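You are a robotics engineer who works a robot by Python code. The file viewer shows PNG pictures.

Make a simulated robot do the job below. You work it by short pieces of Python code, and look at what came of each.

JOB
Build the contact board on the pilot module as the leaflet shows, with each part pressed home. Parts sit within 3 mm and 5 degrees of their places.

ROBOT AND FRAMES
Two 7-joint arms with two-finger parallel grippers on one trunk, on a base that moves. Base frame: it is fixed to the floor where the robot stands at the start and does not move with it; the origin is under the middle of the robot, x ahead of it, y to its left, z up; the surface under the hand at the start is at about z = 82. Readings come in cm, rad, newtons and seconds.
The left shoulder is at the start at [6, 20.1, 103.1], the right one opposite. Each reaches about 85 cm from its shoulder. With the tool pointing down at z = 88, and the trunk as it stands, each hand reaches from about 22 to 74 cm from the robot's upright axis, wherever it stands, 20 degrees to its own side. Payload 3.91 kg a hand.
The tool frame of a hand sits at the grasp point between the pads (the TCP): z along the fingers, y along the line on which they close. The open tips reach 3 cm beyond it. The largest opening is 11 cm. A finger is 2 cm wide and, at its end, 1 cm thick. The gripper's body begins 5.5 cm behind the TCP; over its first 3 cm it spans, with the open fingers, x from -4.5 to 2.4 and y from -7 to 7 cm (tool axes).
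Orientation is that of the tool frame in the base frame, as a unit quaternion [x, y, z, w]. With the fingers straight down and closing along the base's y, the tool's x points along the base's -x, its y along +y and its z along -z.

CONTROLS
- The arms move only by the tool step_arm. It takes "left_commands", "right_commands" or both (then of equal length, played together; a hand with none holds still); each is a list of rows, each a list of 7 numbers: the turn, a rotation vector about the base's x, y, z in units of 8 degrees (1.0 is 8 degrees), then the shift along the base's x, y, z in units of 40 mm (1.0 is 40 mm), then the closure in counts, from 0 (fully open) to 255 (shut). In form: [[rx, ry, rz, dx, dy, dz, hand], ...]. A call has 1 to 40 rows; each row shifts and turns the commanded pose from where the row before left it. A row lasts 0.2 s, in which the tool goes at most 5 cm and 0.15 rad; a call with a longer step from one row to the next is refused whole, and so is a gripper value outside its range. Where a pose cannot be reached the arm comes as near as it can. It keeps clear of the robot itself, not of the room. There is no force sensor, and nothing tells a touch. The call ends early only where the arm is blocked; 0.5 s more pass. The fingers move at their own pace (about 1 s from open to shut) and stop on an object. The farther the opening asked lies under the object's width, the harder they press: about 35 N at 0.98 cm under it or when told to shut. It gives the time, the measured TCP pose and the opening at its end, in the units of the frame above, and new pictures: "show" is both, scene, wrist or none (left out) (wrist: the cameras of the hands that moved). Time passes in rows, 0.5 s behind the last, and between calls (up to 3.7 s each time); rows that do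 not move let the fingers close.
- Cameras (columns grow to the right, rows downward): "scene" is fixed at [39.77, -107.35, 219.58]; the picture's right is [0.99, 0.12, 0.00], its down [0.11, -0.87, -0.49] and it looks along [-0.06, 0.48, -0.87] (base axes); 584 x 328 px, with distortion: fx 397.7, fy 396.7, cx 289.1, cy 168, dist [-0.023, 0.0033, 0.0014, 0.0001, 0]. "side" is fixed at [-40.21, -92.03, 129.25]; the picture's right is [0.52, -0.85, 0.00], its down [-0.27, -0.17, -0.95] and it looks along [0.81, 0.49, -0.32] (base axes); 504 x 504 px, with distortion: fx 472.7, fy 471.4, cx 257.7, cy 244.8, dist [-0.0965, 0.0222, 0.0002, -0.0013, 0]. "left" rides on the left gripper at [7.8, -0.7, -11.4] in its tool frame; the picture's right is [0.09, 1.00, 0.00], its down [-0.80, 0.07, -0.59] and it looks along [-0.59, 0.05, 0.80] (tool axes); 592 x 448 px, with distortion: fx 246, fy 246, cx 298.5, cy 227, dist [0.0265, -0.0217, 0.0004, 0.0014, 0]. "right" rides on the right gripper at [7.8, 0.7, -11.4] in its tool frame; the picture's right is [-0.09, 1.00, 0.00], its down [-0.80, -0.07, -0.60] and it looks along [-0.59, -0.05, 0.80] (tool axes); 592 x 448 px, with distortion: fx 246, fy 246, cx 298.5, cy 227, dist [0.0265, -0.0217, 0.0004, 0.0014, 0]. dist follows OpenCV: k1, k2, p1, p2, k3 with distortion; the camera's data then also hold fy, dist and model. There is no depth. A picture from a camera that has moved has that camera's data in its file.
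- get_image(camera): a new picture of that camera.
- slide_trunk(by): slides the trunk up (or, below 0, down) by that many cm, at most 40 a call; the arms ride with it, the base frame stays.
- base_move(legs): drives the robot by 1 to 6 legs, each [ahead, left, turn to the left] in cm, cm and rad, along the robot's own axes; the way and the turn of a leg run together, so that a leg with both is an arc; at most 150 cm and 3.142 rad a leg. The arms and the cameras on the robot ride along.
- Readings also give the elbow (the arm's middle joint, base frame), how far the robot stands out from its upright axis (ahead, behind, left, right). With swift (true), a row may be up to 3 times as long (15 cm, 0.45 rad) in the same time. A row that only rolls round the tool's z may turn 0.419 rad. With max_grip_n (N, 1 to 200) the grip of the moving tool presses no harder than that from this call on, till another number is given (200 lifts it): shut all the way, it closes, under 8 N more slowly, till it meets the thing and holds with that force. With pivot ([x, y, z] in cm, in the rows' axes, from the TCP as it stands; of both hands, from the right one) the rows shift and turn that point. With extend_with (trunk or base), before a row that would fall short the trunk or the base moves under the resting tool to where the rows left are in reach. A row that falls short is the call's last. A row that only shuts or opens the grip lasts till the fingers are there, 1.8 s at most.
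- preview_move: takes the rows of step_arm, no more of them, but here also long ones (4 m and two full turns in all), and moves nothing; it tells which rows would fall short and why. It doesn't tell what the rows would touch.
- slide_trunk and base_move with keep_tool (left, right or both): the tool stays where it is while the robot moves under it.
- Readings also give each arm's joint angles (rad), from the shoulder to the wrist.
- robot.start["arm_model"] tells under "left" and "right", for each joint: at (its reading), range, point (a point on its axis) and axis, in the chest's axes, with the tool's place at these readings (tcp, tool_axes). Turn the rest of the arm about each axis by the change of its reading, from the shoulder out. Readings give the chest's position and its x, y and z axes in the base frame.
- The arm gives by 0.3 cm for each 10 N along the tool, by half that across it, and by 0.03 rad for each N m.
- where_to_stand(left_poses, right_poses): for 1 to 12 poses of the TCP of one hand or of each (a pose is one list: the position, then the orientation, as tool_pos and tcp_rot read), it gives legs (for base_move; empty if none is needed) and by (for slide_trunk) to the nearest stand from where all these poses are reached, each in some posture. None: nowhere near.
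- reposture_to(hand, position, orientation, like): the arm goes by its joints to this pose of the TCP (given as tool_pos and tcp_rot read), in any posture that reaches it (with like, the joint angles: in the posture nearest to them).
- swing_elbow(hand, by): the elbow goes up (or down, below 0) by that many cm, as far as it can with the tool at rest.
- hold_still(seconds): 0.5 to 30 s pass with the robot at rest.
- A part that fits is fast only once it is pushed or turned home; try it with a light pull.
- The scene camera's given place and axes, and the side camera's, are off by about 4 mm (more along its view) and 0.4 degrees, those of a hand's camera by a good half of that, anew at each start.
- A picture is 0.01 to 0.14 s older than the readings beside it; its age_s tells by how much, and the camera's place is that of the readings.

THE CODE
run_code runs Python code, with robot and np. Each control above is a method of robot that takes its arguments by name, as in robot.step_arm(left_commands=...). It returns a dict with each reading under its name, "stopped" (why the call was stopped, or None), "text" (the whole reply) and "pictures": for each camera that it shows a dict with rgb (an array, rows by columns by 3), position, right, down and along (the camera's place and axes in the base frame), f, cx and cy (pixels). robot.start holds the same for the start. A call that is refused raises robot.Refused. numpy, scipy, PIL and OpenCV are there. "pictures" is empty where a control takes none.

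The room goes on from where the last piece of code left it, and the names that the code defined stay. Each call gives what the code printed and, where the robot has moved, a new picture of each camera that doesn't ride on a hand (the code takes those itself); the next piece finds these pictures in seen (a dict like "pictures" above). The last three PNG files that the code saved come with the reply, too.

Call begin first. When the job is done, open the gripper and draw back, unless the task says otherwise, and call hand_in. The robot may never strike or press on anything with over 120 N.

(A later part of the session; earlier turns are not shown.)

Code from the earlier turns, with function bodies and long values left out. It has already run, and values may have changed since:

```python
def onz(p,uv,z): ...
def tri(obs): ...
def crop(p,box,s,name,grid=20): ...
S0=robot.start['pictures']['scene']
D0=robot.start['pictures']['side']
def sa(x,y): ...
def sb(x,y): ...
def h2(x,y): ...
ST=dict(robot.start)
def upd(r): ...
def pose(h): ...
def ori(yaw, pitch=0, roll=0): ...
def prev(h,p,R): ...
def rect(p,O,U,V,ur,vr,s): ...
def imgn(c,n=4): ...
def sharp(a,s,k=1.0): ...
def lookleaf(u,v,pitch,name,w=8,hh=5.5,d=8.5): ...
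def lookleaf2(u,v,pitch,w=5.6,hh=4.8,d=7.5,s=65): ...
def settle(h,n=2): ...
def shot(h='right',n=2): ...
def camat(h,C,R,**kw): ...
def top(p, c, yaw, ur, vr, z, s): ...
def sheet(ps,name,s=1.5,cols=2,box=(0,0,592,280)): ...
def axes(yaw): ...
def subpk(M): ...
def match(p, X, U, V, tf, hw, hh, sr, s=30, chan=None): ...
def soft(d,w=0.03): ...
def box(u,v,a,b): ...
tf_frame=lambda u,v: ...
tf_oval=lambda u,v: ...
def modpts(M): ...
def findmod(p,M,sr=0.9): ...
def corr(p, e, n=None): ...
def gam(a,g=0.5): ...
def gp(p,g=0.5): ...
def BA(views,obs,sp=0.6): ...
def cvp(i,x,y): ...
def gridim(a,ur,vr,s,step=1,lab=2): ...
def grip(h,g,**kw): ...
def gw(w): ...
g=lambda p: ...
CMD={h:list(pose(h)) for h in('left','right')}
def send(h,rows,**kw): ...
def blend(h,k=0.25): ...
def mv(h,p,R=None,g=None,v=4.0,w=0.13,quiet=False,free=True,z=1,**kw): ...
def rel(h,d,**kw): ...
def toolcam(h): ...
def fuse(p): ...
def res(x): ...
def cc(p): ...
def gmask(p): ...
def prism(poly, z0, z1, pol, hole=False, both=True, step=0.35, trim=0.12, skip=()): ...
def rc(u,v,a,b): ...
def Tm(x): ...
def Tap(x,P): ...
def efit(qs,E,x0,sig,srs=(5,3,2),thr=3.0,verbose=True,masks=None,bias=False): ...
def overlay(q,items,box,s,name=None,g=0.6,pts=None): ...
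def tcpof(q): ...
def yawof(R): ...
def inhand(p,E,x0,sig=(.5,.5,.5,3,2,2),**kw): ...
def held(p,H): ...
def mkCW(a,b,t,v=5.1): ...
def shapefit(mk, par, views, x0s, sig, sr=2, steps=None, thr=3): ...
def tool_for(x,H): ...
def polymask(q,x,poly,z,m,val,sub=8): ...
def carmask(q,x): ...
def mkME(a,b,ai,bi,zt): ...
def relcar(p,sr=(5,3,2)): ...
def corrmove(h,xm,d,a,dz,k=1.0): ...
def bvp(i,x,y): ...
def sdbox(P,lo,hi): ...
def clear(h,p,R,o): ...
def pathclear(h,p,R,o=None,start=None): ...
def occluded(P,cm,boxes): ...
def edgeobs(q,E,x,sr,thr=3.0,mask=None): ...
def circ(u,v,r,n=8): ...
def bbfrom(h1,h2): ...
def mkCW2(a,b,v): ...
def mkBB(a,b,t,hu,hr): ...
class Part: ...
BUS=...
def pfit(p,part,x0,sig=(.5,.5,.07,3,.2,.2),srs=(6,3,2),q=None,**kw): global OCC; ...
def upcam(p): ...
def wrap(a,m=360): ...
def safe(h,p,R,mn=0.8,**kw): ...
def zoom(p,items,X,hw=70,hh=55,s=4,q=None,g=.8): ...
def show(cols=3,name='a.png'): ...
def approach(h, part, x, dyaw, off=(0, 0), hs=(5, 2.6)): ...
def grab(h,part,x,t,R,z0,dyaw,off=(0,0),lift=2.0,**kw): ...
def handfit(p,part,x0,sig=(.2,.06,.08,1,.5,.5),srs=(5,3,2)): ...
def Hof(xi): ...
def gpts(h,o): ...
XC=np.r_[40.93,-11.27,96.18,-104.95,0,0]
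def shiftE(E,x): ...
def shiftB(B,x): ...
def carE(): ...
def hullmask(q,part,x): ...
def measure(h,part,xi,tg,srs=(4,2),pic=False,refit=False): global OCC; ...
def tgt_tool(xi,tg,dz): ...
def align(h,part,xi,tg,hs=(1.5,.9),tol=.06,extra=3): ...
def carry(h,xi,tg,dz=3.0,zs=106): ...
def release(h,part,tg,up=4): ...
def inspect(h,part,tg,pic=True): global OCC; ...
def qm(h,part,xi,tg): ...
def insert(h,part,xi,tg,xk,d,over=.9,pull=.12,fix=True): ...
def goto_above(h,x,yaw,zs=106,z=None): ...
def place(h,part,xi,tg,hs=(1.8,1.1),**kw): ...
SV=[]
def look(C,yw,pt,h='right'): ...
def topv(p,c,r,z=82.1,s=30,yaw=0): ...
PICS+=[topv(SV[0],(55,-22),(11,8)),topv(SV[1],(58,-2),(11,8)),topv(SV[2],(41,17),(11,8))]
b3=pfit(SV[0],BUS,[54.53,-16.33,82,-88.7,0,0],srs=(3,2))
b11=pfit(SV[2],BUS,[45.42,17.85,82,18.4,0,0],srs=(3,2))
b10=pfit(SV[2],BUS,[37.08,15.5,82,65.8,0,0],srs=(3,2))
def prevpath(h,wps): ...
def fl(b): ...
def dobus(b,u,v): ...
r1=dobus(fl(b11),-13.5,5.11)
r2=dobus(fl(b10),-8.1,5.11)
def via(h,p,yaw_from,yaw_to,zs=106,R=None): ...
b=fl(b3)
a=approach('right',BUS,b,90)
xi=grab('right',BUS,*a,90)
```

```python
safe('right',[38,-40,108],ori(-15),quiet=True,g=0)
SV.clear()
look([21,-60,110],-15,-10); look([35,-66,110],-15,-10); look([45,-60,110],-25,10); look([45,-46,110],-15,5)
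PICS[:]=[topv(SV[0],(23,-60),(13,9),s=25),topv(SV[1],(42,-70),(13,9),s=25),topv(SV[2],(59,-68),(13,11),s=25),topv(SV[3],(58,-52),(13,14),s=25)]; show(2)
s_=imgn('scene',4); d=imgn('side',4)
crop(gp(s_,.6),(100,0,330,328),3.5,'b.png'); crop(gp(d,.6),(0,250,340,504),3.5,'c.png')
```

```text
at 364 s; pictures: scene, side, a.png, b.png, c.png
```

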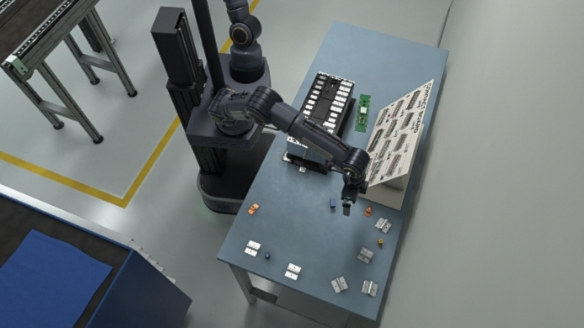

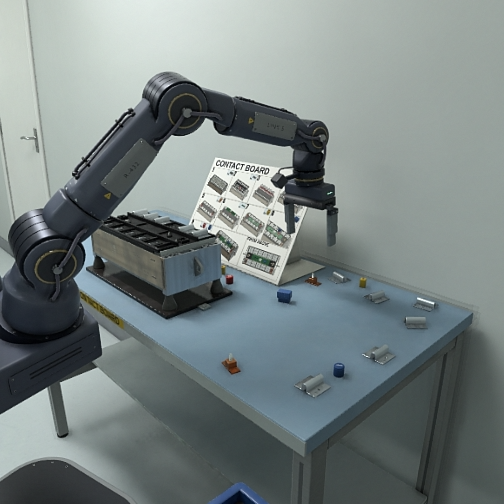

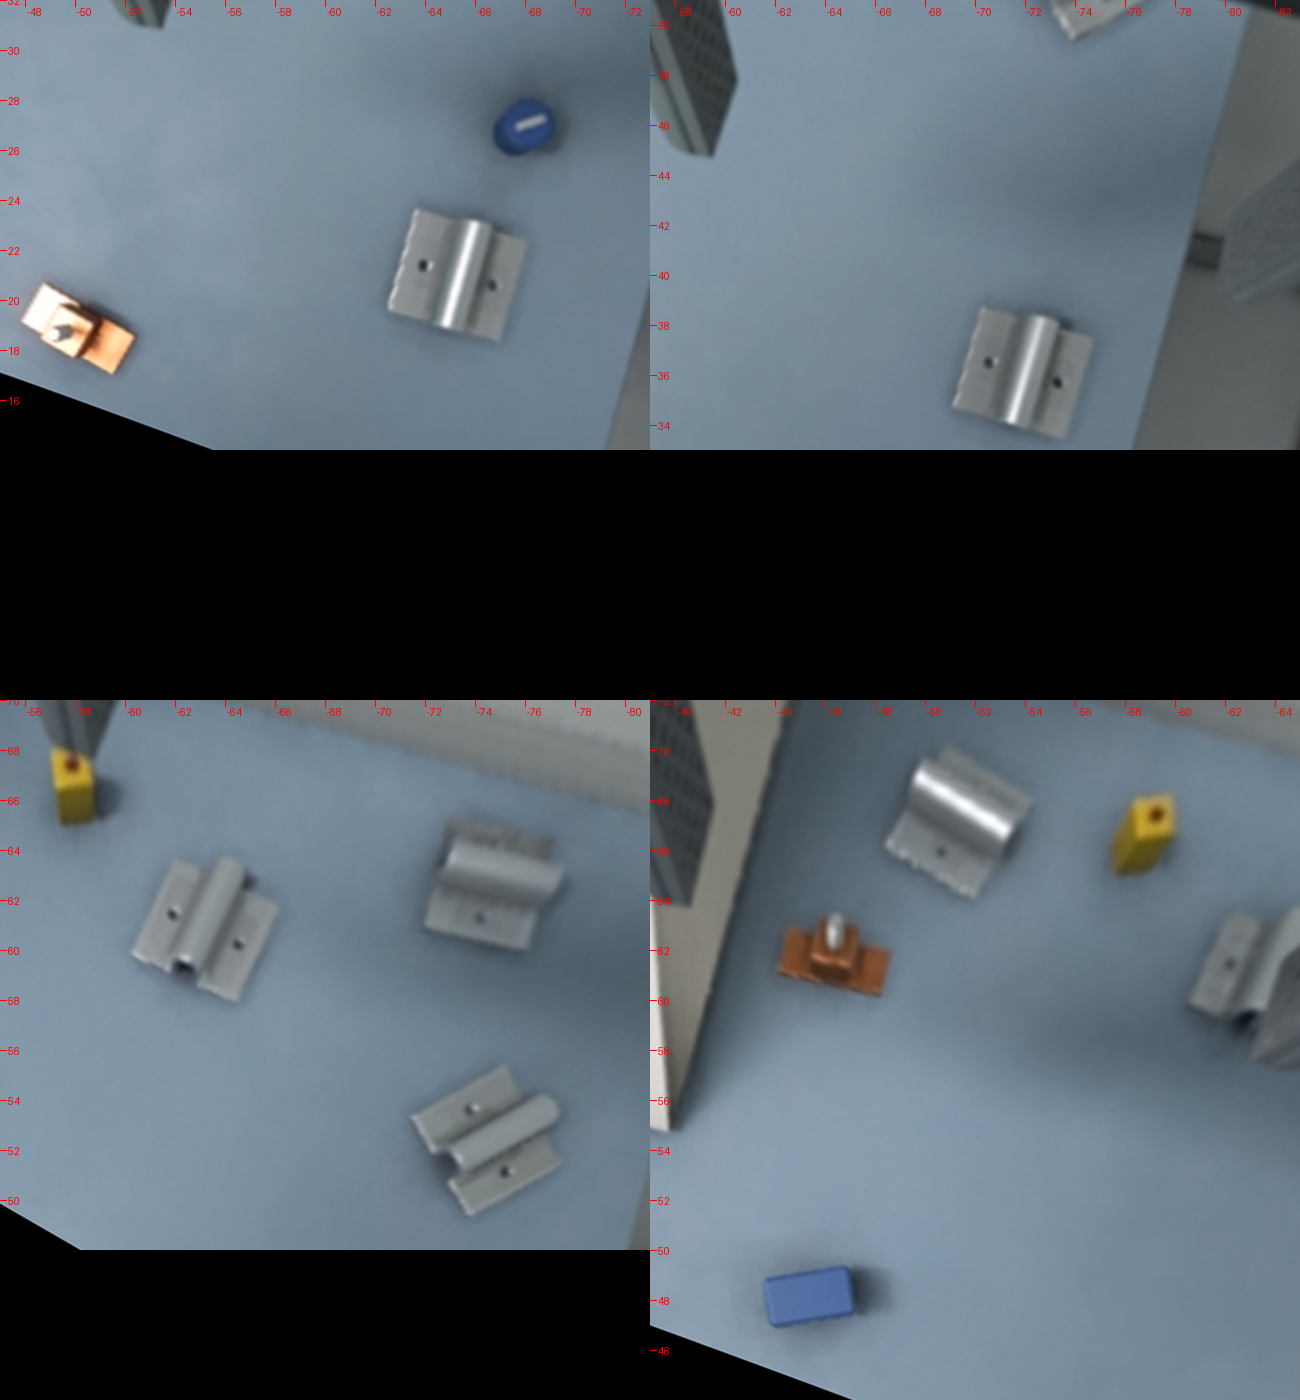

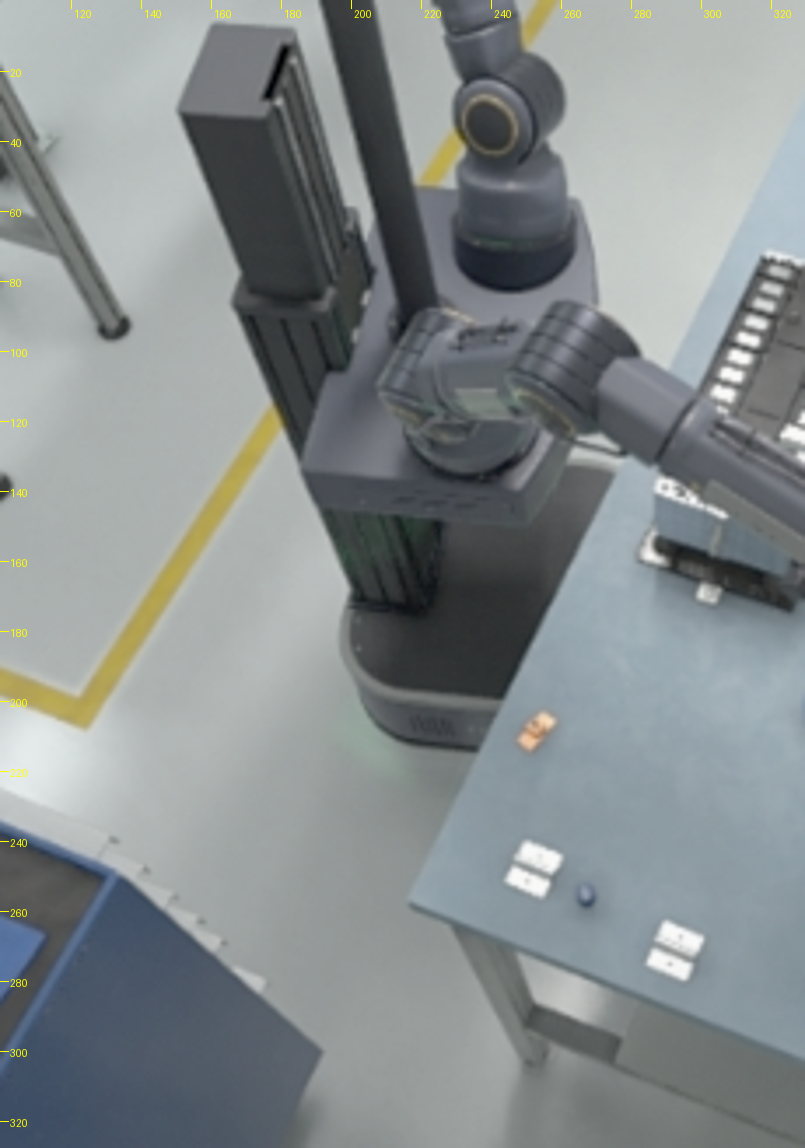

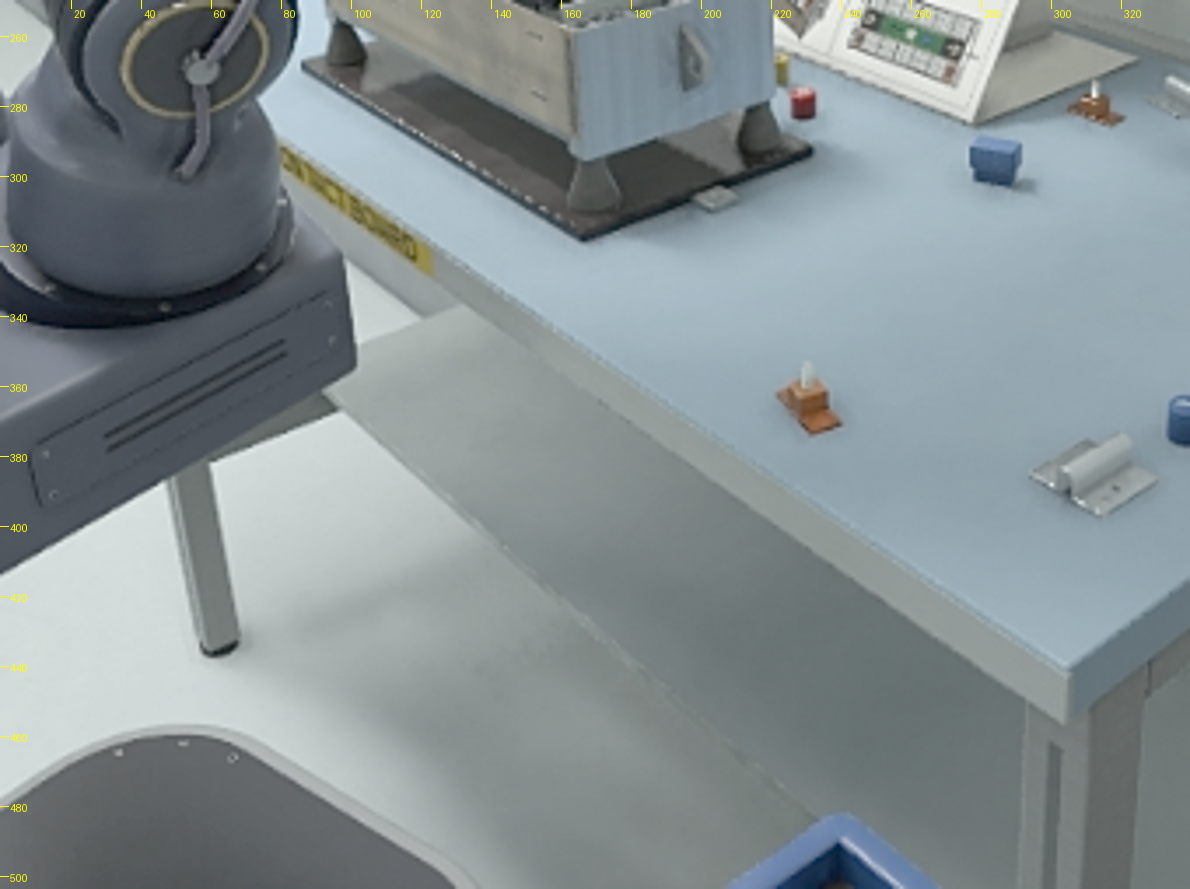

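```python
b9=np.array([21.0,-65.3,82,-106.2,0,0]); b8=np.array([36.1,-71.9,82,-106.4,0,0])
b5=np.array([60.84,-63.2,82,-114.8,0,0]); b7=np.array([52.4,-74.55,82,-152.4,0,0]); b6=np.array([62.7,-74.54,82,-13.8,0,0]); b4=np.array([67.15,-51.37,82,-30.6,0,0])
r1=dobus(b9,2.7,5.11); r2=dobus(b8,-10.8,-5.11); PICS[:]=[r1,r2]; show(2)
```

```text
fit [  21.051  -65.23    82.005 -105.607    0.021   -0.015    0.   ] n 69 med px 0.14 in 1.00
   tcp in part [ 0.208 -0.26   8.129] dyaw -0.34
fit [  21.08   -65.176   81.997 -105.703    0.016   -0.012    0.   ] n 54 med px 0.09 in 0.98
   tcp in part [-0.08   0.115  5.737] dyaw -0.34
   at [ 21.16 -65.37  85.3 ] cmd [ 21.102 -65.24   85.3  ]
   grip 1.06
   open 1.06
fit [ -0.135  -0.033  -3.171 -90.401  -0.033   0.014   0.   ] n 42 med px 0.11 in 1.00
   in hand [ -0.081  -0.002  -3.201 -90.037   0.042  -0.104] n 41 inl 0.95
   off [-0.016 -0.083  2.879] ang [-0.16 -0.22 -0.2 ] | carrier [-0.051 -0.023  0.039  0.211] n 329 med 0.22 inl 0.85 cmdz 102.32 z 102.27
   off [0.099 0.158 1.766] ang [-0.14 -0.11 -0.17] | carrier [-0.02   0.052  0.092  0.136] n 285 med 0.24 inl 0.88 cmdz 101.24 z 101.13
   off [ 0.096 -0.018  1.084] ang [-0.14 -0.1  -0.16] | carrier [0.038 0.029 0.071 0.15 ] n 296 med 0.26 inl 0.87 cmdz 100.58 z 100.49
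   off [ 0.055 -0.019  1.113] ang [ 0.37 -0.14 -0.21] | carrier [-0.02   0.036 -0.034  0.189] n 299 med 0.25 inl 0.87 cmdz 100.59 z 100.42
cmdz 98.58 off [ 0.029 -0.056 -0.062] ang [ 0.32 -0.01 -0.14]
cmdz 99.54 off [ 0.03  -0.056 -0.061] ang [ 0.33 -0.06 -0.23]
   off [ 0.031 -0.056 -0.065] ang [ 0.35 -0.07 -0.24] | carrier [-0.031  0.017  0.046  0.052] n 285 med 0.23 inl 0.85 cmdz 99.32 z 99.4
   placed off [-0.005 -0.032  0.027] yaw 1.07 n 51 inl 0.98
fit [  36.208  -71.9     81.971 -105.99     0.044   -0.014    0.   ] n 71 med px 0.12 in 0.99
   tcp in part [ 0.044 -0.054  8.101] dyaw -0.46
fit [  36.165  -71.841   81.978 -106.113    0.059   -0.001    0.   ] n 55 med px 0.12 in 1.00
   tcp in part [0.038 0.056 5.882] dyaw 0.22
   at [ 36.26 -71.81  85.31] cmd [ 36.152 -71.823  85.3  ]
   grip 1.08
   open 1.08
fit [  0.013  -0.03   -3.262 -90.489  -0.023   0.028   0.   ] n 41 med px 0.08 in 1.00
   in hand [  0.035  -0.014  -3.252 -90.339   0.039  -0.162] n 40 inl 0.88
   off [ 0.127 -0.093  3.047] ang [-0.01  0.24  0.04] | carrier [ 0.111 -0.047  0.047  0.099] n 156 med 0.15 inl 0.86 cmdz 102.44 z 102.46
   off [ 0.014 -0.094  1.821] ang [0.01 0.28 0.11] | carrier [-0.046  0.068  0.005  0.042] n 144 med 0.15 inl 0.87 cmdz 101.19 z 101.21
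   off [-0.067  0.064  1.113] ang [0.01 0.27 0.04] | carrier [ 0.02  -0.011 -0.013  0.046] n 137 med 0.16 inl 0.86 cmdz 100.47 z 100.52
   off [-0.005 -0.003  1.041] ang [-0.    0.24  0.07] | carrier [ 0.029 -0.042  0.063  0.086] n 139 med 0.18 inl 0.85 cmdz 100.46 z 100.5
cmdz 98.52 off [0.036 0.026 0.002] ang [-0.06  0.24  0.13]
cmdz 99.54 off [0.047 0.03  0.005] ang [-0.02  0.19  0.04]
   off [0.044 0.028 0.009] ang [-0.02  0.18  0.07] | carrier [-0.046  0.047  0.078 -0.017] n 132 med 0.18 inl 0.84 cmdz 99.32 z 99.59
   placed off [0.028 0.034 0.085] yaw 0.40 n 62 inl 1.00
at 428 s; pictures: scene, side, a.png
```

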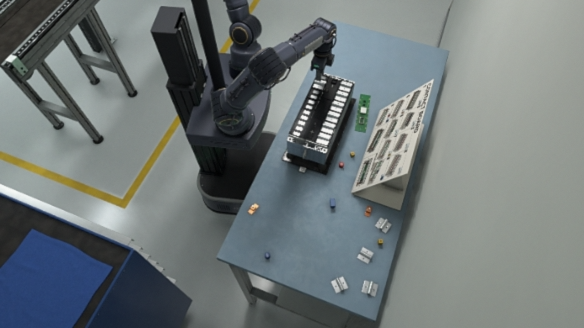

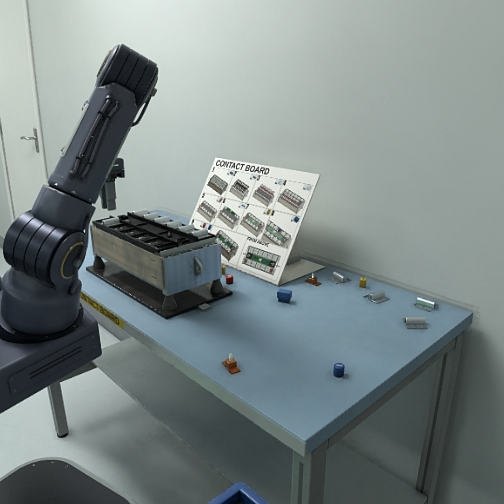

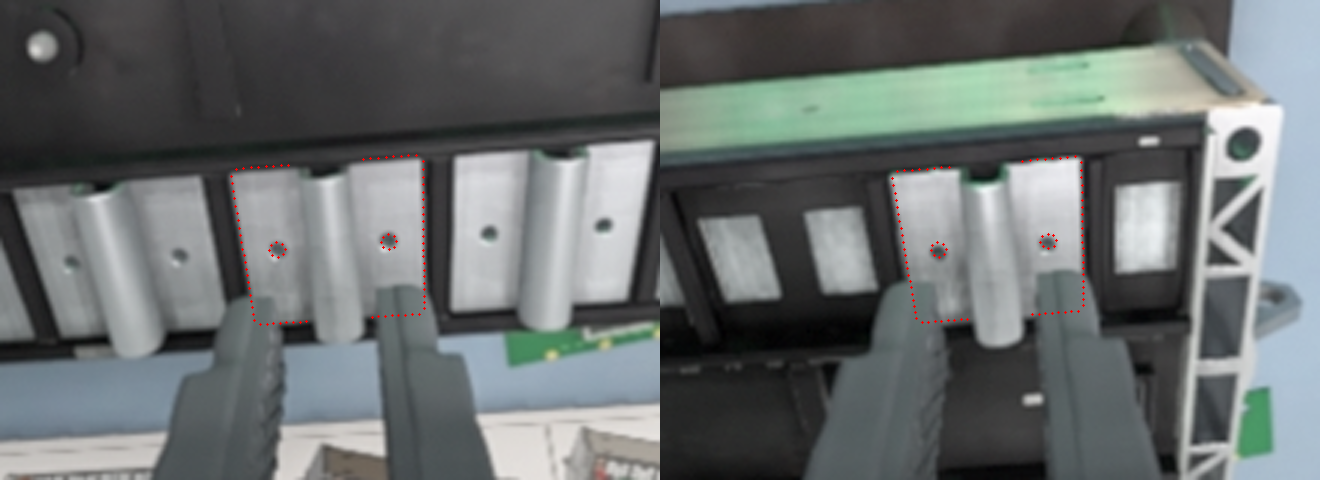

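```python
sc=lambda x,y:(100+x/3.5-.5,y/3.5-.5); sd_=lambda x,y:(x/3.5-.5,250+y/3.5-.5)
def e12(X): return np.array([X[0]*.9662-X[1]*.2578,X[0]*.2578+X[1]*.9662,X[2]])
print('chest top',tri([(S0,sc(527,490)),(D0,sd_(340,245))])); print('chest bot',tri([(S0,sc(527,522)),(D0,sd_(357,368))]))
print('cab top corner',tri([(S0,sc(118,874)),(D0,sd_(842,815))]))
print('cab bottom',onz(S0,sc(323,1052),10),'cab top far',onz(S0,sc(0,825),85))
print('leg foot R',onz(S0,sc(535,1062),0),e12(onz(S0,sc(535,1062),0)),'leg foot L',onz(D0,sd_(218,650),0),e12(onz(D0,sd_(218,650),0)))
for z in(15,20,25,30): print(z,'shelf',e12(onz(S0,sc(617,1060),z)),e12(onz(D0,sd_(325,395),z)),e12(onz(D0,sd_(820,820),z)),'base',onz(D0,sd_(450,870),z),onz(D0,sd_(270,745),z),onz(D0,sd_(100,745),z),onz(S0,sc(480,715),z))
safe('right',[34,0,108],ori(-15),quiet=True,g=0)
SV.clear(); look([24,-5,122],0,-25); look([20,-30,122],0,-22)
sheet([gp(p,.6) for p in SV],'a.png',2.2,1)
```

```text
chest top (array([ 13.618, -22.408,  85.948]), [array([-0.2, -0.5]), array([1. , 0.5])])
chest bot (array([ 13.147, -22.566,  78.464]), [array([0.2, 0.4]), array([-0.8, -0.4])])
cab top corner (array([-14.217, -74.753,  96.847]), [array([-0., -1.]), array([3.3, 1.8])])
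cab bottom [-14.226 -74.49   10.   ] cab top far [-32.863 -68.476  85.   ]
leg foot R [ 15.585 -70.412   0.   ] [ 33.211 -64.014   0.   ] leg foot L [45.558 50.771  0.   ] [30.929 60.8    0.   ]
15 shelf [ 46.128 -61.44   15.   ] [54.713 78.868 15.   ] [ 55.694 -14.685  15.   ] base [28.761 -5.202 15.   ] [29.953 19.337 15.   ] [21.03  32.591 15.   ] [ -0.331 -21.011  15.   ]
20 shelf [ 46.616 -62.223  20.   ] [51.657 71.072 20.   ] [ 52.595 -18.387  20.   ] base [25.743 -9.001 20.   ] [26.882 14.463 20.   ] [18.349 27.138 20.   ] [  0.649 -23.121  20.   ]
25 shelf [ 47.104 -63.006  25.   ] [48.6   63.275 25.   ] [ 49.496 -22.089  25.   ] base [ 22.724 -12.801  25.   ] [23.811  9.589 25.   ] [15.669 21.684 25.   ] [  1.629 -25.232  25.   ]
30 shelf [ 47.592 -63.788  30.   ] [45.544 55.478 30.   ] [ 46.396 -25.792  30.   ] base [ 19.706 -16.601  30.   ] [20.741  4.715 30.   ] [12.989 16.23  30.   ] [  2.609 -27.342  30.   ]
at 434 s; pictures: scene, side, a.png
```

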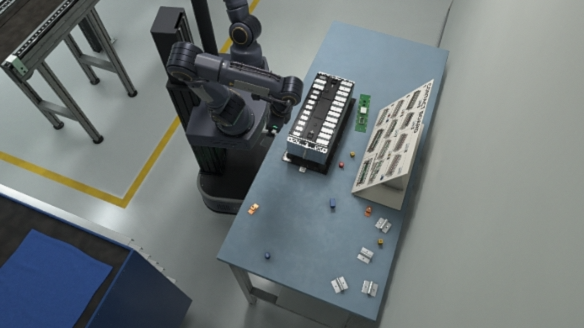

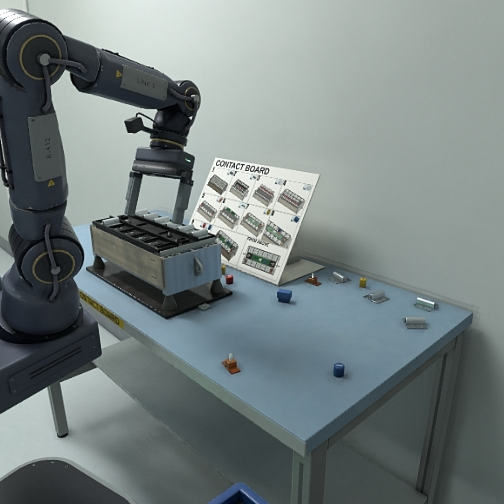

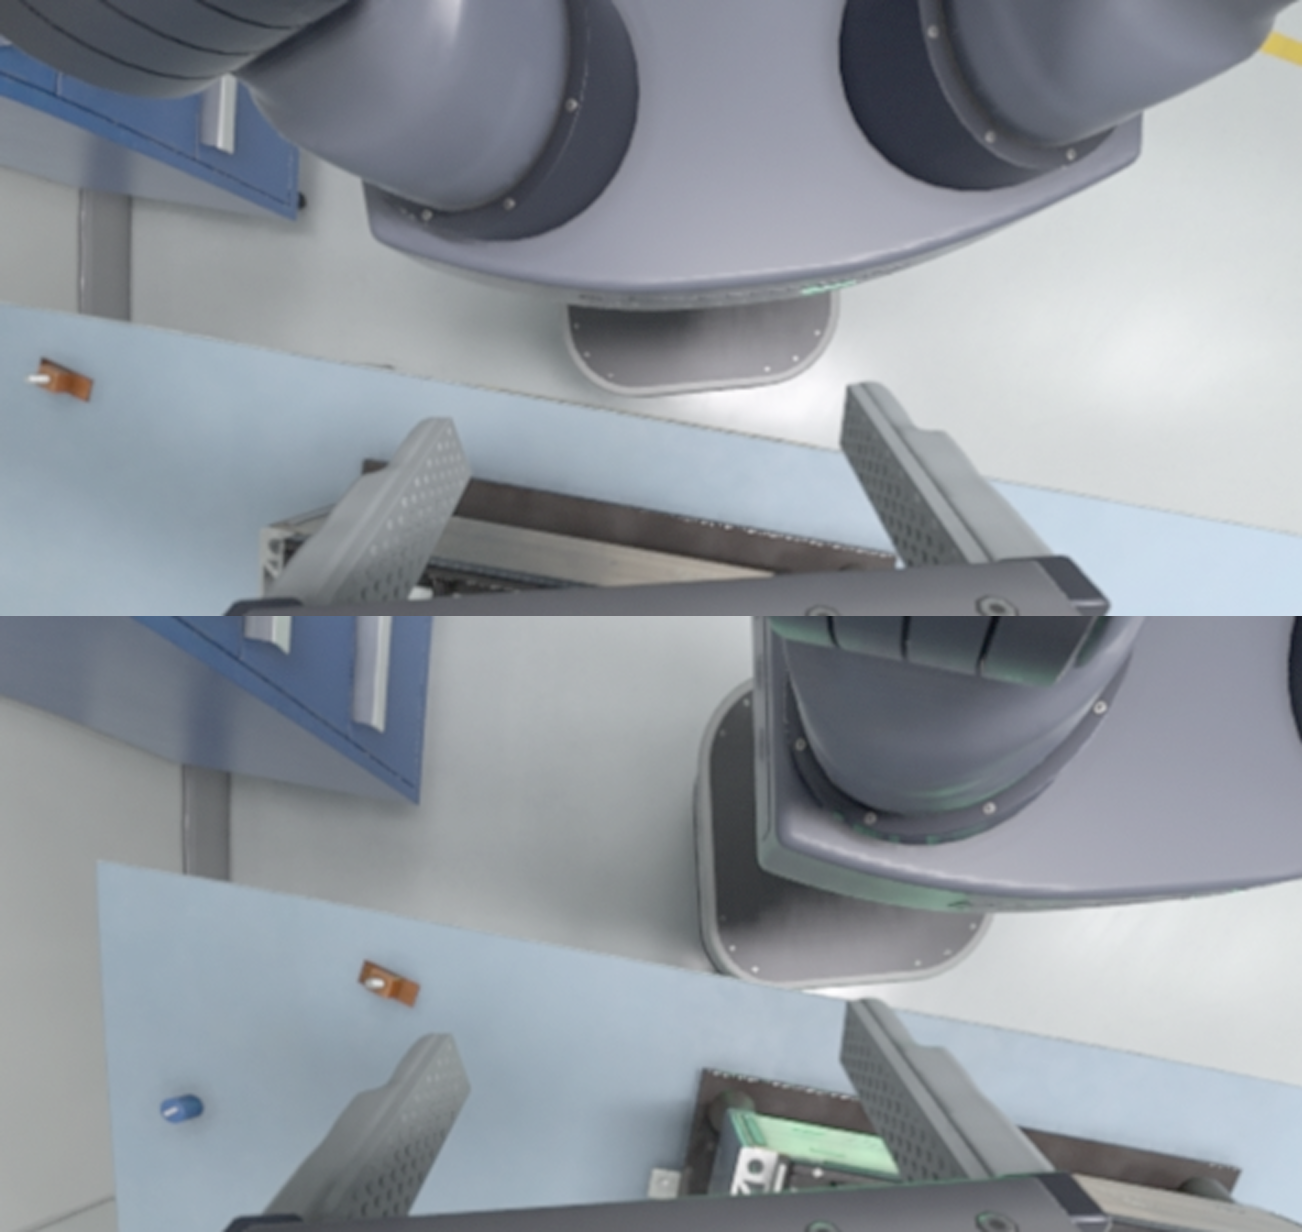

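```python
safe('right',[36,-30,108],ori(-15),quiet=True)
def resync():
    for h in CMD: CMD[h]=list(pose(h))
r=upd(robot.slide_trunk(by=9)); print(r['stopped'],r['chest position'],r['right_tool_pos'])
r=upd(robot.base_move(legs=[[0.5,-28,0]])); print(r['text']); resync()
```

```text
None [-0.01, 0.02, 111.95] [35.84, -30.01, 116.89]
time_s: 440.1
left_tool_pos: [24.56, 18.74, 126.85]
left_tcp_rot: [-0.169, 0.986, -0.001, 0.004]
left_opening: 11.0
left_joint angles: [-0.227, -0.312, -0.536, 1.506, -0.497, 1.759, -0.086]
left_elbow: [-3.75, 5.88, 141.1]
right_tool_pos: [36.33, -57.33, 116.94]
right_tcp_rot: [0.132, 0.991, 0.001, 0.0]
right_opening: 11.0
right_joint angles: [0.44, -0.023, 0.412, 1.799, -0.344, 1.365, 0.305]
right_elbow: [5.75, -58.69, 144.05]
trunk travel left (down, up): [-56.3, 2.7]
robot x, y, heading: [0.3, -27.57, -0.001]
stands out: [40.7, 28.7, 53.3, 37.3]
chest position: [0.55, -27.28, 111.9]
chest axes: [[1.0, -0.003, -0.0007], [0.003, 1.0, -0.0012], [0.0007, 0.0012, 1.0]]
at 440 s; pictures: scene, side
```

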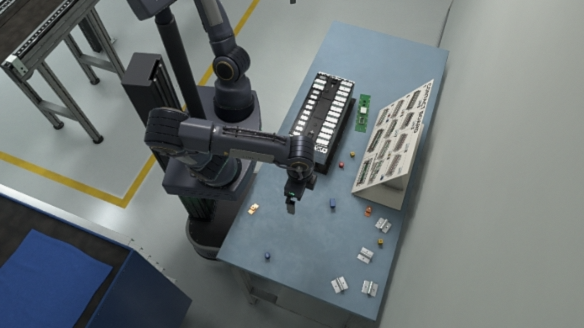

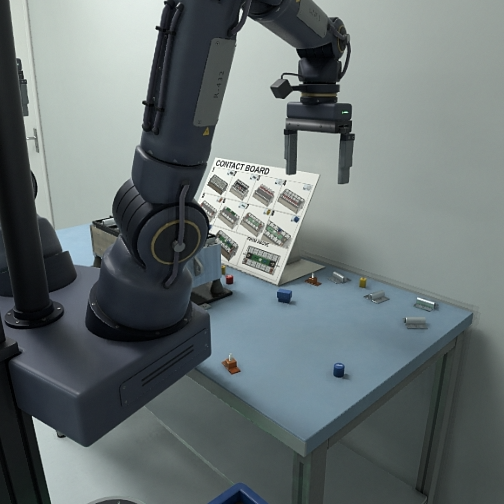

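```python
print('wall foot',[e12(onz(S0,sa(*uv),z)) for uv,z in(((948,148),0),((986,2),0),((960,150),8),((997,2),8))])
safe('right',[45,-60,106],ori(-30),quiet=True)
for nm,b in dict(b7=b7,b5=b5,b6=b6,b4=b4).items():
    for dy in(90,-90):
        y=wrap(b[3]+dy); print(nm,round(y),tuple(map(float,clear('right',np.r_[b[:2],85.3],ori(y),2.6))),prevpath('right',[(np.r_[b[:2]*.85+[5,-7],98],ori(y)),(np.r_[b[:2],91],ori(y)),(np.r_[b[:2],85.3],ori(y))])[:150])
SV.clear(); look([52,-62,110],-15,8)
sheet([gp(p,.8) for p in SV],'a.png',2.2,1)
```

```text
wall foot [array([ 85.774, 160.874,  -0.   ]), array([ 84.702, 205.385,   0.   ]), array([ 87.223, 151.943,   8.   ]), array([ 86.048, 195.336,   8.   ])]
b7 -62 (32.7, 24.5, 8.7) every row is in reach
b7 118 (38.2, 27.7, 5.7) every row is in reach
b5 -25 (26.1, 13.8, 4.2) every row is in reach
b5 155 (29.5, 13.8, -1.5) every row is in reach
b6 76 (40.3, 25.5, -1.4) every row is in reach
b6 -104 (37.0, 20.1, -1.4) every row is in reach
b4 59 (23.1, 2.2, -0.2) every row is in reach
b4 -121 (23.1, -1.6, -0.2) every row is in reach
at 444 s; pictures: scene, side, a.png
```

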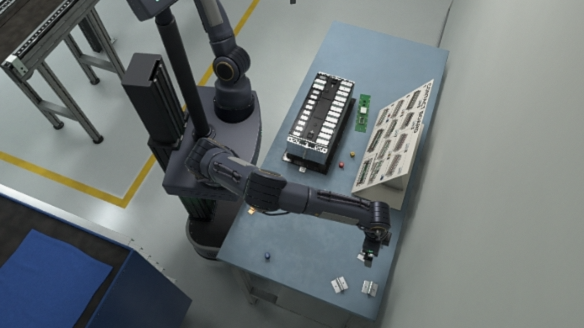

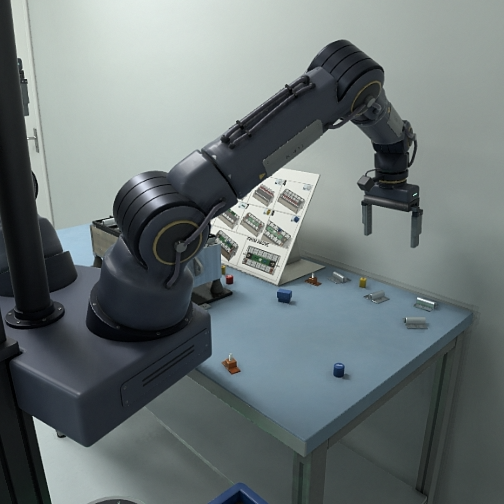

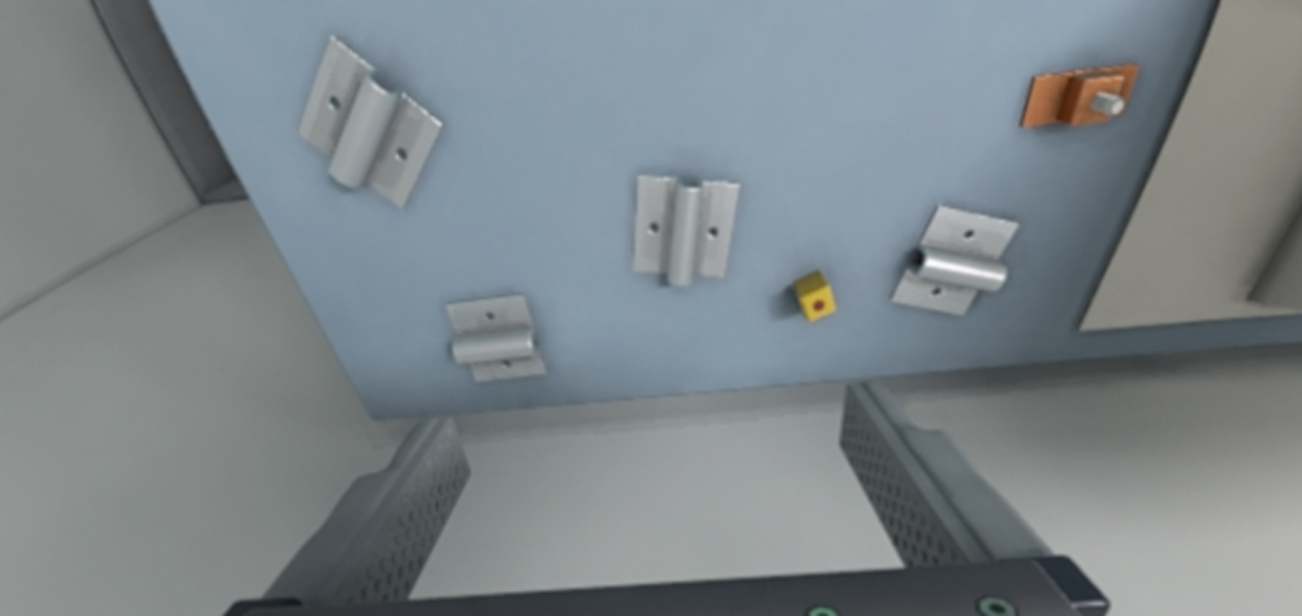

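```python
b=b7; goto_above('right',b,b[3]+90,zs=100)
a=approach('right',BUS,b,90); xi=grab('right',BUS,*a,90)
z0=82-xi[2]; print('z0',z0)
c=CMD['right'][0].copy()
for z in(z0-.9,z0-.1,z0+.12,z0+.2):
    c[2]=z; mv('right',c,v=.25,free=False,quiet=True,z=2); p=shot(); print('%.2f'%z,p['tcp'],p['position'])
PICS.clear()
rel('right',[0,0,2],free=False,quiet=True); xi=handfit(shot(),BUS,xi)
place('right',BUS,xi,[-5.4,-5.11,0,0]); PICS[:]=PICS[-1:]; show()
```

```text
fit [  52.356  -74.52    81.978 -150.262    0.092   -0.003    0.   ] n 73 med px 0.17 in 0.97
   tcp in part [0.014 0.011 8.152] dyaw -2.06
fit [  52.492  -74.423   81.981 -150.338    0.083    0.011    0.   ] n 56 med px 0.17 in 1.00
   tcp in part [-0.023  0.071  5.798] dyaw -0.12
   at [ 52.44 -74.6   85.35] cmd [ 52.346 -74.482  85.3  ]
   grip 1.09
   open 1.09
fit [ -0.01   -0.014  -3.283 -89.64   -0.041   0.004   0.   ] n 37 med px 0.19 in 0.92
z0 85.28344487804199
84.38 [ 52.49 -74.5   85.36] [ 49.13 -67.35  96.57]
85.18 [ 52.4  -74.4   85.43] [ 49.15 -67.35  96.63]
85.40 [ 52.36 -74.49  85.5 ] [ 49.08 -67.38  96.76]
85.48 [ 52.36 -74.48  85.49] [ 49.08 -67.38  96.75]
fit [ -0.005  -0.011  -3.297 -89.621  -0.056   0.035  -0.   ] n 36 med px 0.18 in 0.94
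   in hand [ -0.063  -0.02   -3.199 -90.179  -0.168   0.083] n 41 inl 0.93
   off [-0.1    0.076  3.122] ang [0.4  0.3  0.26] | carrier [ 0.04  -0.038  0.091 -0.115] n 233 med 0.29 inl 0.88 cmdz 102.51 z 102.62
   off [0.011 0.047 1.722] ang [-0.08  0.24  0.14] | carrier [ 0.021  0.038  0.018 -0.144] n 241 med 0.27 inl 0.85 cmdz 101.19 z 101.24
   off [-0.027 -0.058  1.166] ang [-0.05  0.24  0.17] | carrier [ 0.03  -0.036 -0.057 -0.12 ] n 240 med 0.28 inl 0.84 cmdz 100.57 z 100.53
cmdz 98.50 off [ 0.019  0.033 -0.065] ang [-0.01  0.35  0.13]
cmdz 99.46 off [ 0.021  0.033 -0.063] ang [-0.02  0.35  0.13]
   off [ 0.02   0.033 -0.065] ang [-0.04  0.36  0.14] | carrier [ 0.089  0.012  0.074 -0.178] n 229 med 0.29 inl 0.82 cmdz 99.24 z 99.45
   placed off [0.019 0.004 0.075] yaw -0.58 n 63 inl 0.98
at 482 s; pictures: scene, side, a.png
```

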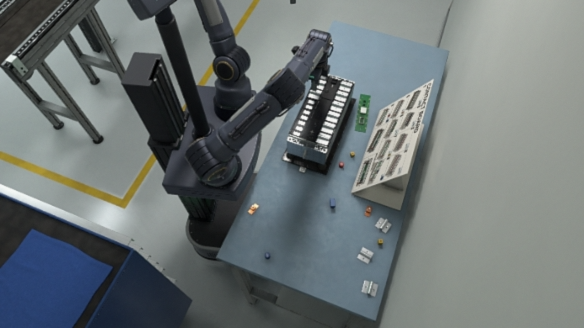

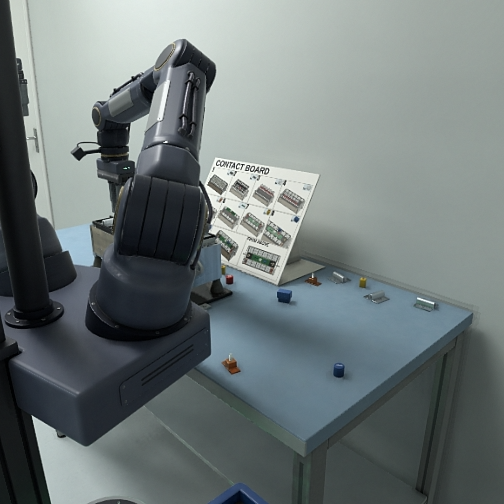

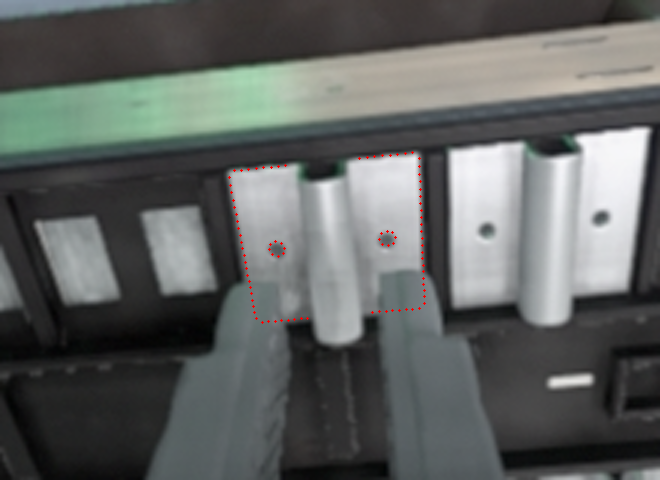

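```python
_clear=clear
def clear(h,p,R,o):
    a=_clear(h,p,R,o); return float(a[0]),float(a[1]),float(a[2]+1.8)
def dobus(b,u,v,zs=106,mid=None):
    if mid is not None: goto_above('right',np.array(mid[:2]),mid[2],zs=zs); safe('right',np.r_[b[:2],97],ori(b[3]+90),quiet=True,z=0)
    else: goto_above('right',b,b[3]+90,zs=zs)
    a=approach('right',BUS,b,90)
    xi=grab('right',BUS,*a,90); globals()['xi']=xi
    if not 0.95<ST['right_opening']<1.25: raise Exception('grip')
    if mid is not None: safe('right',np.r_[b[:2],95],CMD['right'][1],quiet=True,z=0); safe('right',np.r_[mid[:2],106],ori(mid[2]),quiet=True,z=0)
    PICS.clear(); ok=place('right',BUS,xi,[u,v,0,0]); 
    if not ok: raise Exception('check')
    return PICS.pop()
r1=dobus(b5,0,-5.11,mid=(50,-55,-25))
goto_above('right',np.array([52,-56]),59)
safe('right',[64,-55,97],ori(59.4),quiet=True); safe('right',np.r_[b4[:2],95],ori(59.4),quiet=True)
PICS[:]=[r1]; show(); crop(imgn('side',3),(250,90,470,320),4.5,'b.png'); print(clear('right',*CMD['right'],2.6))
```

```text
fit [  60.83   -63.24    81.94  -114.482    0.072   -0.01     0.   ] n 75 med px 0.21 in 0.99
   tcp in part [-0.283  0.014  8.486] dyaw -0.39
fit [  60.727  -63.279   81.987 -114.649    0.105   -0.004    0.   ] n 54 med px 0.18 in 1.00
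   tcp in part [ 0.027 -0.041  5.879] dyaw 0.18
   at [ 60.95 -63.43  85.26] cmd [ 60.793 -63.401  85.3  ]
   grip 1.06
   open 1.06
fit [ -0.086  -0.033  -3.239 -90.437  -0.023  -0.022   0.   ] n 40 med px 0.05 in 0.97
   in hand [ -0.131  -0.025  -3.173 -90.589  -0.048  -0.048] n 42 inl 0.93
   off [ 0.047 -0.046  2.959] ang [ 0.3  -0.05  0.19] | carrier [-0.006  0.036 -0.014 -0.159] n 262 med 0.25 inl 0.88 cmdz 102.39 z 102.32
   off [-0.042 -0.02   1.771] ang [-0.17 -0.09  0.13] | carrier [ 0.023  0.026 -0.046 -0.174] n 261 med 0.29 inl 0.86 cmdz 101.23 z 101.15
   off [0.034 0.053 1.13 ] ang [-0.16 -0.1   0.17] | carrier [ 0.042  0.004  0.02  -0.161] n 260 med 0.28 inl 0.87 cmdz 100.56 z 100.5
cmdz 98.53 off [ 0.048  0.021 -0.055] ang [-0.18 -0.08  0.15]
cmdz 99.50 off [ 0.049  0.02  -0.055] ang [-0.19 -0.2   0.1 ]
   off [ 0.048  0.02  -0.054] ang [-0.18 -0.23  0.11] | carrier [ 0.056  0.004 -0.064 -0.129] n 252 med 0.29 inl 0.85 cmdz 99.28 z 99.28
   placed off [ 0.031 -0.001  0.058] yaw 0.28 n 64 inl 1.00
(24.2, 2.7, 1.6)
at 520 s; pictures: scene, side, a.png, b.png
```

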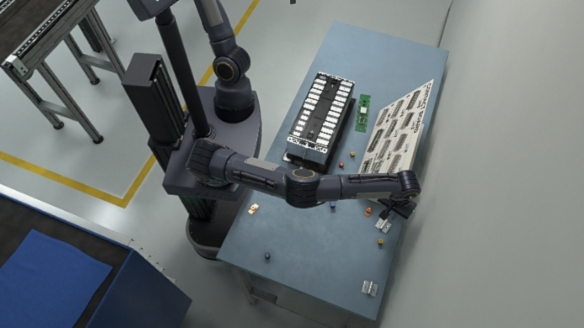

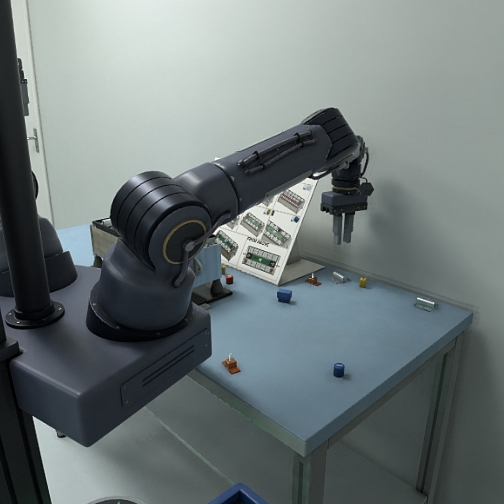

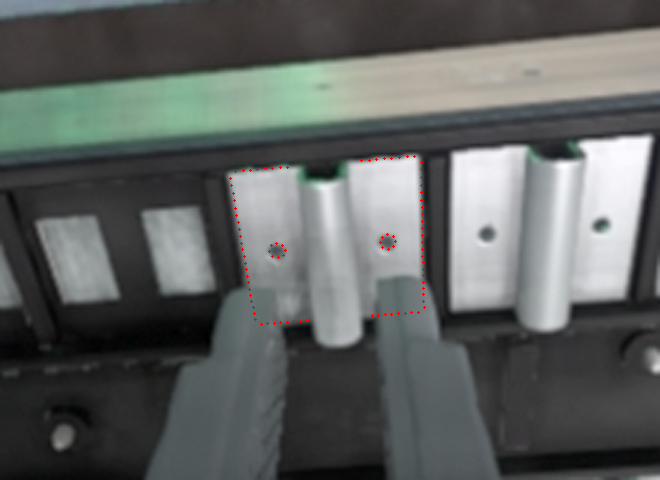

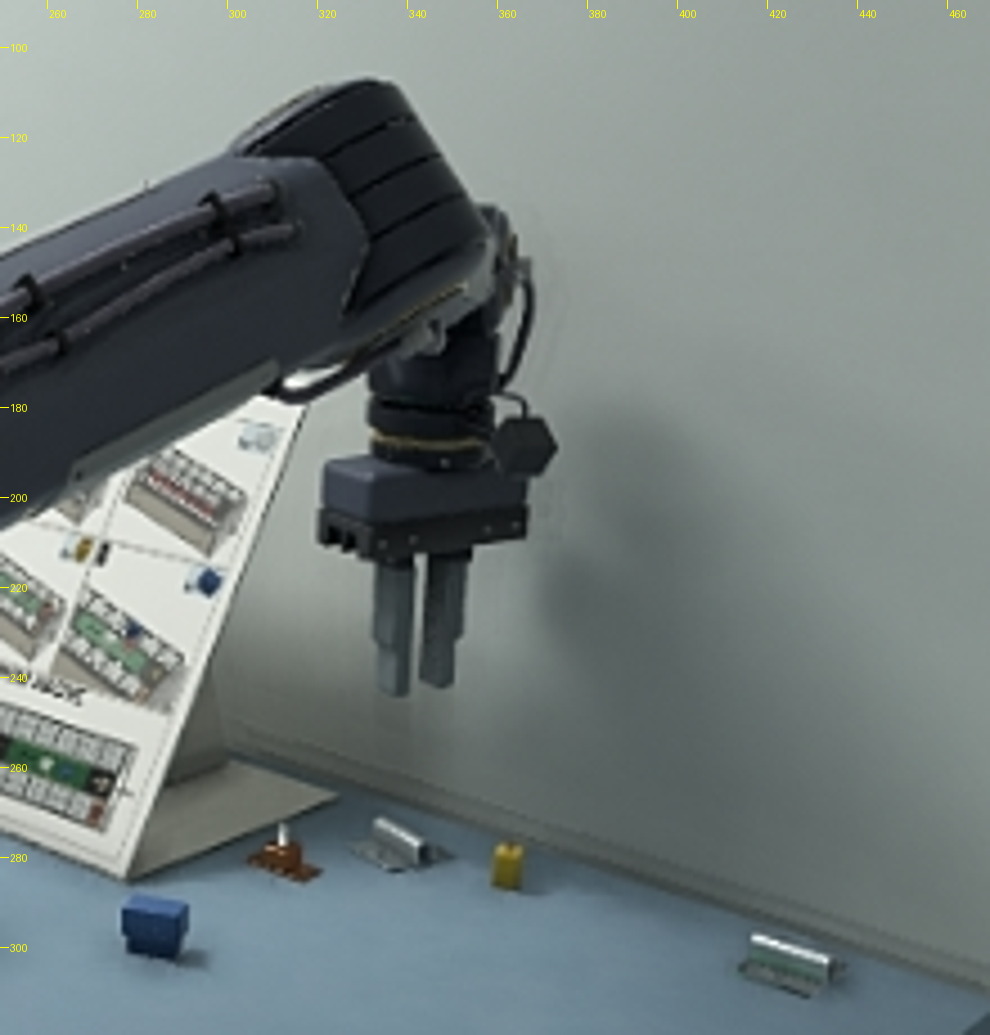

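```python
print(ST['right_elbow'])
a=approach('right',BUS,b4,90); xi=grab('right',BUS,*a,90); print(ST['right_elbow'])
safe('right',np.r_[b4[:2],92],CMD['right'][1],quiet=True,z=0); safe('right',[58,-56,98],CMD['right'][1],quiet=True,z=0); safe('right',[45,-50,106],ori(20),quiet=True,z=0)
PICS.clear(); place('right',BUS,xi,[5.4,-5.11,0,0]); PICS[:]=PICS[-1:]; show()
```

```text
[37.15, -58.74, 120.82]
fit [ 67.097 -51.258  82.014 -31.336   0.017   0.013   0.   ] n 74 med px 0.11 in 1.00
   tcp in part [-0.097  0.025  8.283] dyaw 0.81
fit [ 67.091 -51.237  82.029 -31.38    0.027   0.015   0.   ] n 56 med px 0.13 in 1.00
   tcp in part [ 0.2   -0.028  5.771] dyaw 0.08
   at [ 67.02 -51.26  85.37] cmd [ 67.022 -51.259  85.3  ]
   grip 1.08
   open 1.08
fit [  0.017  -0.043  -3.194 -91.027  -0.103   0.248   0.   ] n 40 med px 0.17 in 0.90
[37.87, -58.77, 116.35]
   in hand [  0.004  -0.027  -3.158 -90.599  -0.116   0.055] n 40 inl 0.88
   off [ 0.026 -0.115  2.923] ang [-0.21 -0.38  0.09] | carrier [ 0.018 -0.025  0.003 -0.11 ] n 274 med 0.20 inl 0.89 cmdz 102.36 z 102.29
   off [ 0.018 -0.027  1.843] ang [-0.21 -0.44  0.05] | carrier [ 0.085  0.039 -0.054 -0.059] n 250 med 0.20 inl 0.90 cmdz 101.23 z 101.14
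   off [ 0.016 -0.001  1.176] ang [ 0.3  -0.5   0.13] | carrier [ 0.064  0.072  0.001 -0.073] n 243 med 0.15 inl 0.91 cmdz 100.49 z 100.5
cmdz 98.41 off [ 0.05  -0.01   0.005] ang [ 0.18 -0.45  0.15]
cmdz 99.44 off [ 0.054 -0.01   0.007] ang [ 0.22 -0.42  0.05]
   off [ 0.053 -0.01   0.005] ang [ 0.2  -0.41  0.1 ] | carrier [ 0.046 -0.009 -0.053 -0.039] n 230 med 0.17 inl 0.93 cmdz 99.22 z 99.3
   placed off [0.021 0.002 0.06 ] yaw 1.28 n 61 inl 1.00
at 548 s; pictures: scene, side, a.png
```

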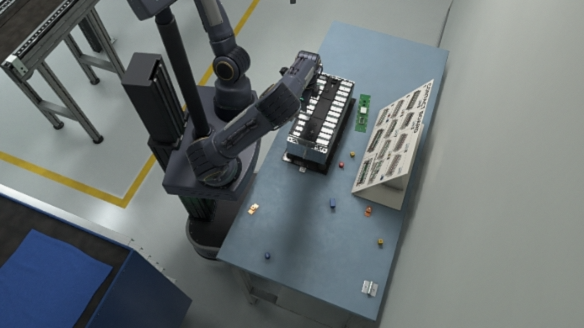

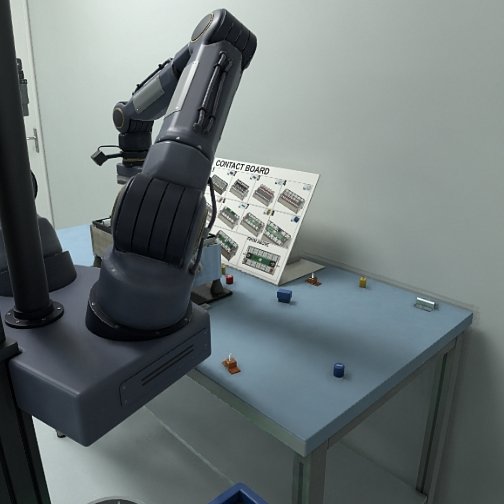

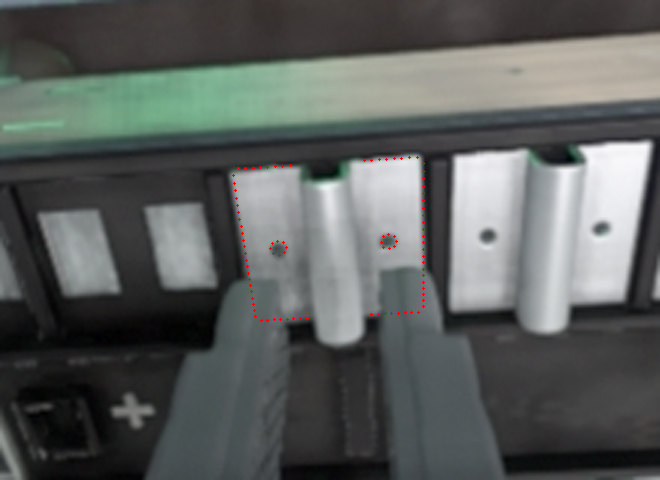

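```python
goto_above('right',np.array([48,-62]),-14)
def tipto(h,P,R,**kw): return safe(h,np.array(P)-R.apply([0,0,3]),R,**kw)
R=ori(b6[3],12)
tipto('right',np.r_[b6[:2],87],R,g=gw(6.0),quiet=True,z=3)
p=shot(); x6=pfit(p,BUS,b6,srs=(7,4,2)); t,Rr=tcpof(cc(p)); PICS.append(zoom(p,[(BUS.E,x6,(255,0,0))],x6[:3]))
R=ori(x6[3],12); tipto('right',np.r_[x6[:2],84.4],R,v=1.5)
p=shot(); x6=pfit(p,BUS,x6,srs=(4,2)); t,Rr=tcpof(cc(p)); PICS.append(zoom(p,[(BUS.E,x6,(255,0,0))],x6[:3]))
print(Tm(x6).inv().apply(t+Rr.apply([0,0,3])-x6[:3]),clear('right',*CMD['right'],6))
if efit.inl>.8:
    tipto('right',np.r_[x6[:2],82.55],R,v=.8,free=False)
    print(grip('right',255,max_grip_n=18)); rel('right',[0,0,3],v=1,free=False); p=shot(); PICS.append(zoom(p,[],CMD['right'][0]-[0,0,3]))
show()
```

```text
fit [ 62.772 -74.529  82.012 -13.399  -0.074   0.018   0.   ] n 74 med px 0.09 in 0.99
right at [ 62.06 -74.46  87.33] err [-0.106 -0.075 -0.004] rot err [ 0.18  0.3  -0.1 ] open 5.94
fit [ 62.603 -74.522  82.037 -13.346  -0.116   0.07    0.   ] n 72 med px 0.06 in 0.99
[ 0.036 -0.027  2.333] (37.9, 24.7, 4.5)
right at [ 61.97 -74.48  85.3 ] err [-0.026 -0.103 -0.184] rot err [ 0.18  0.3  -0.1 ] open 5.94
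4.12
right at [ 62.   -74.42  88.55] err [ 0.004 -0.043  0.066] rot err [ 0.38  0.05 -0.07] open 4.12
at 560 s; pictures: scene, side, a.png
```

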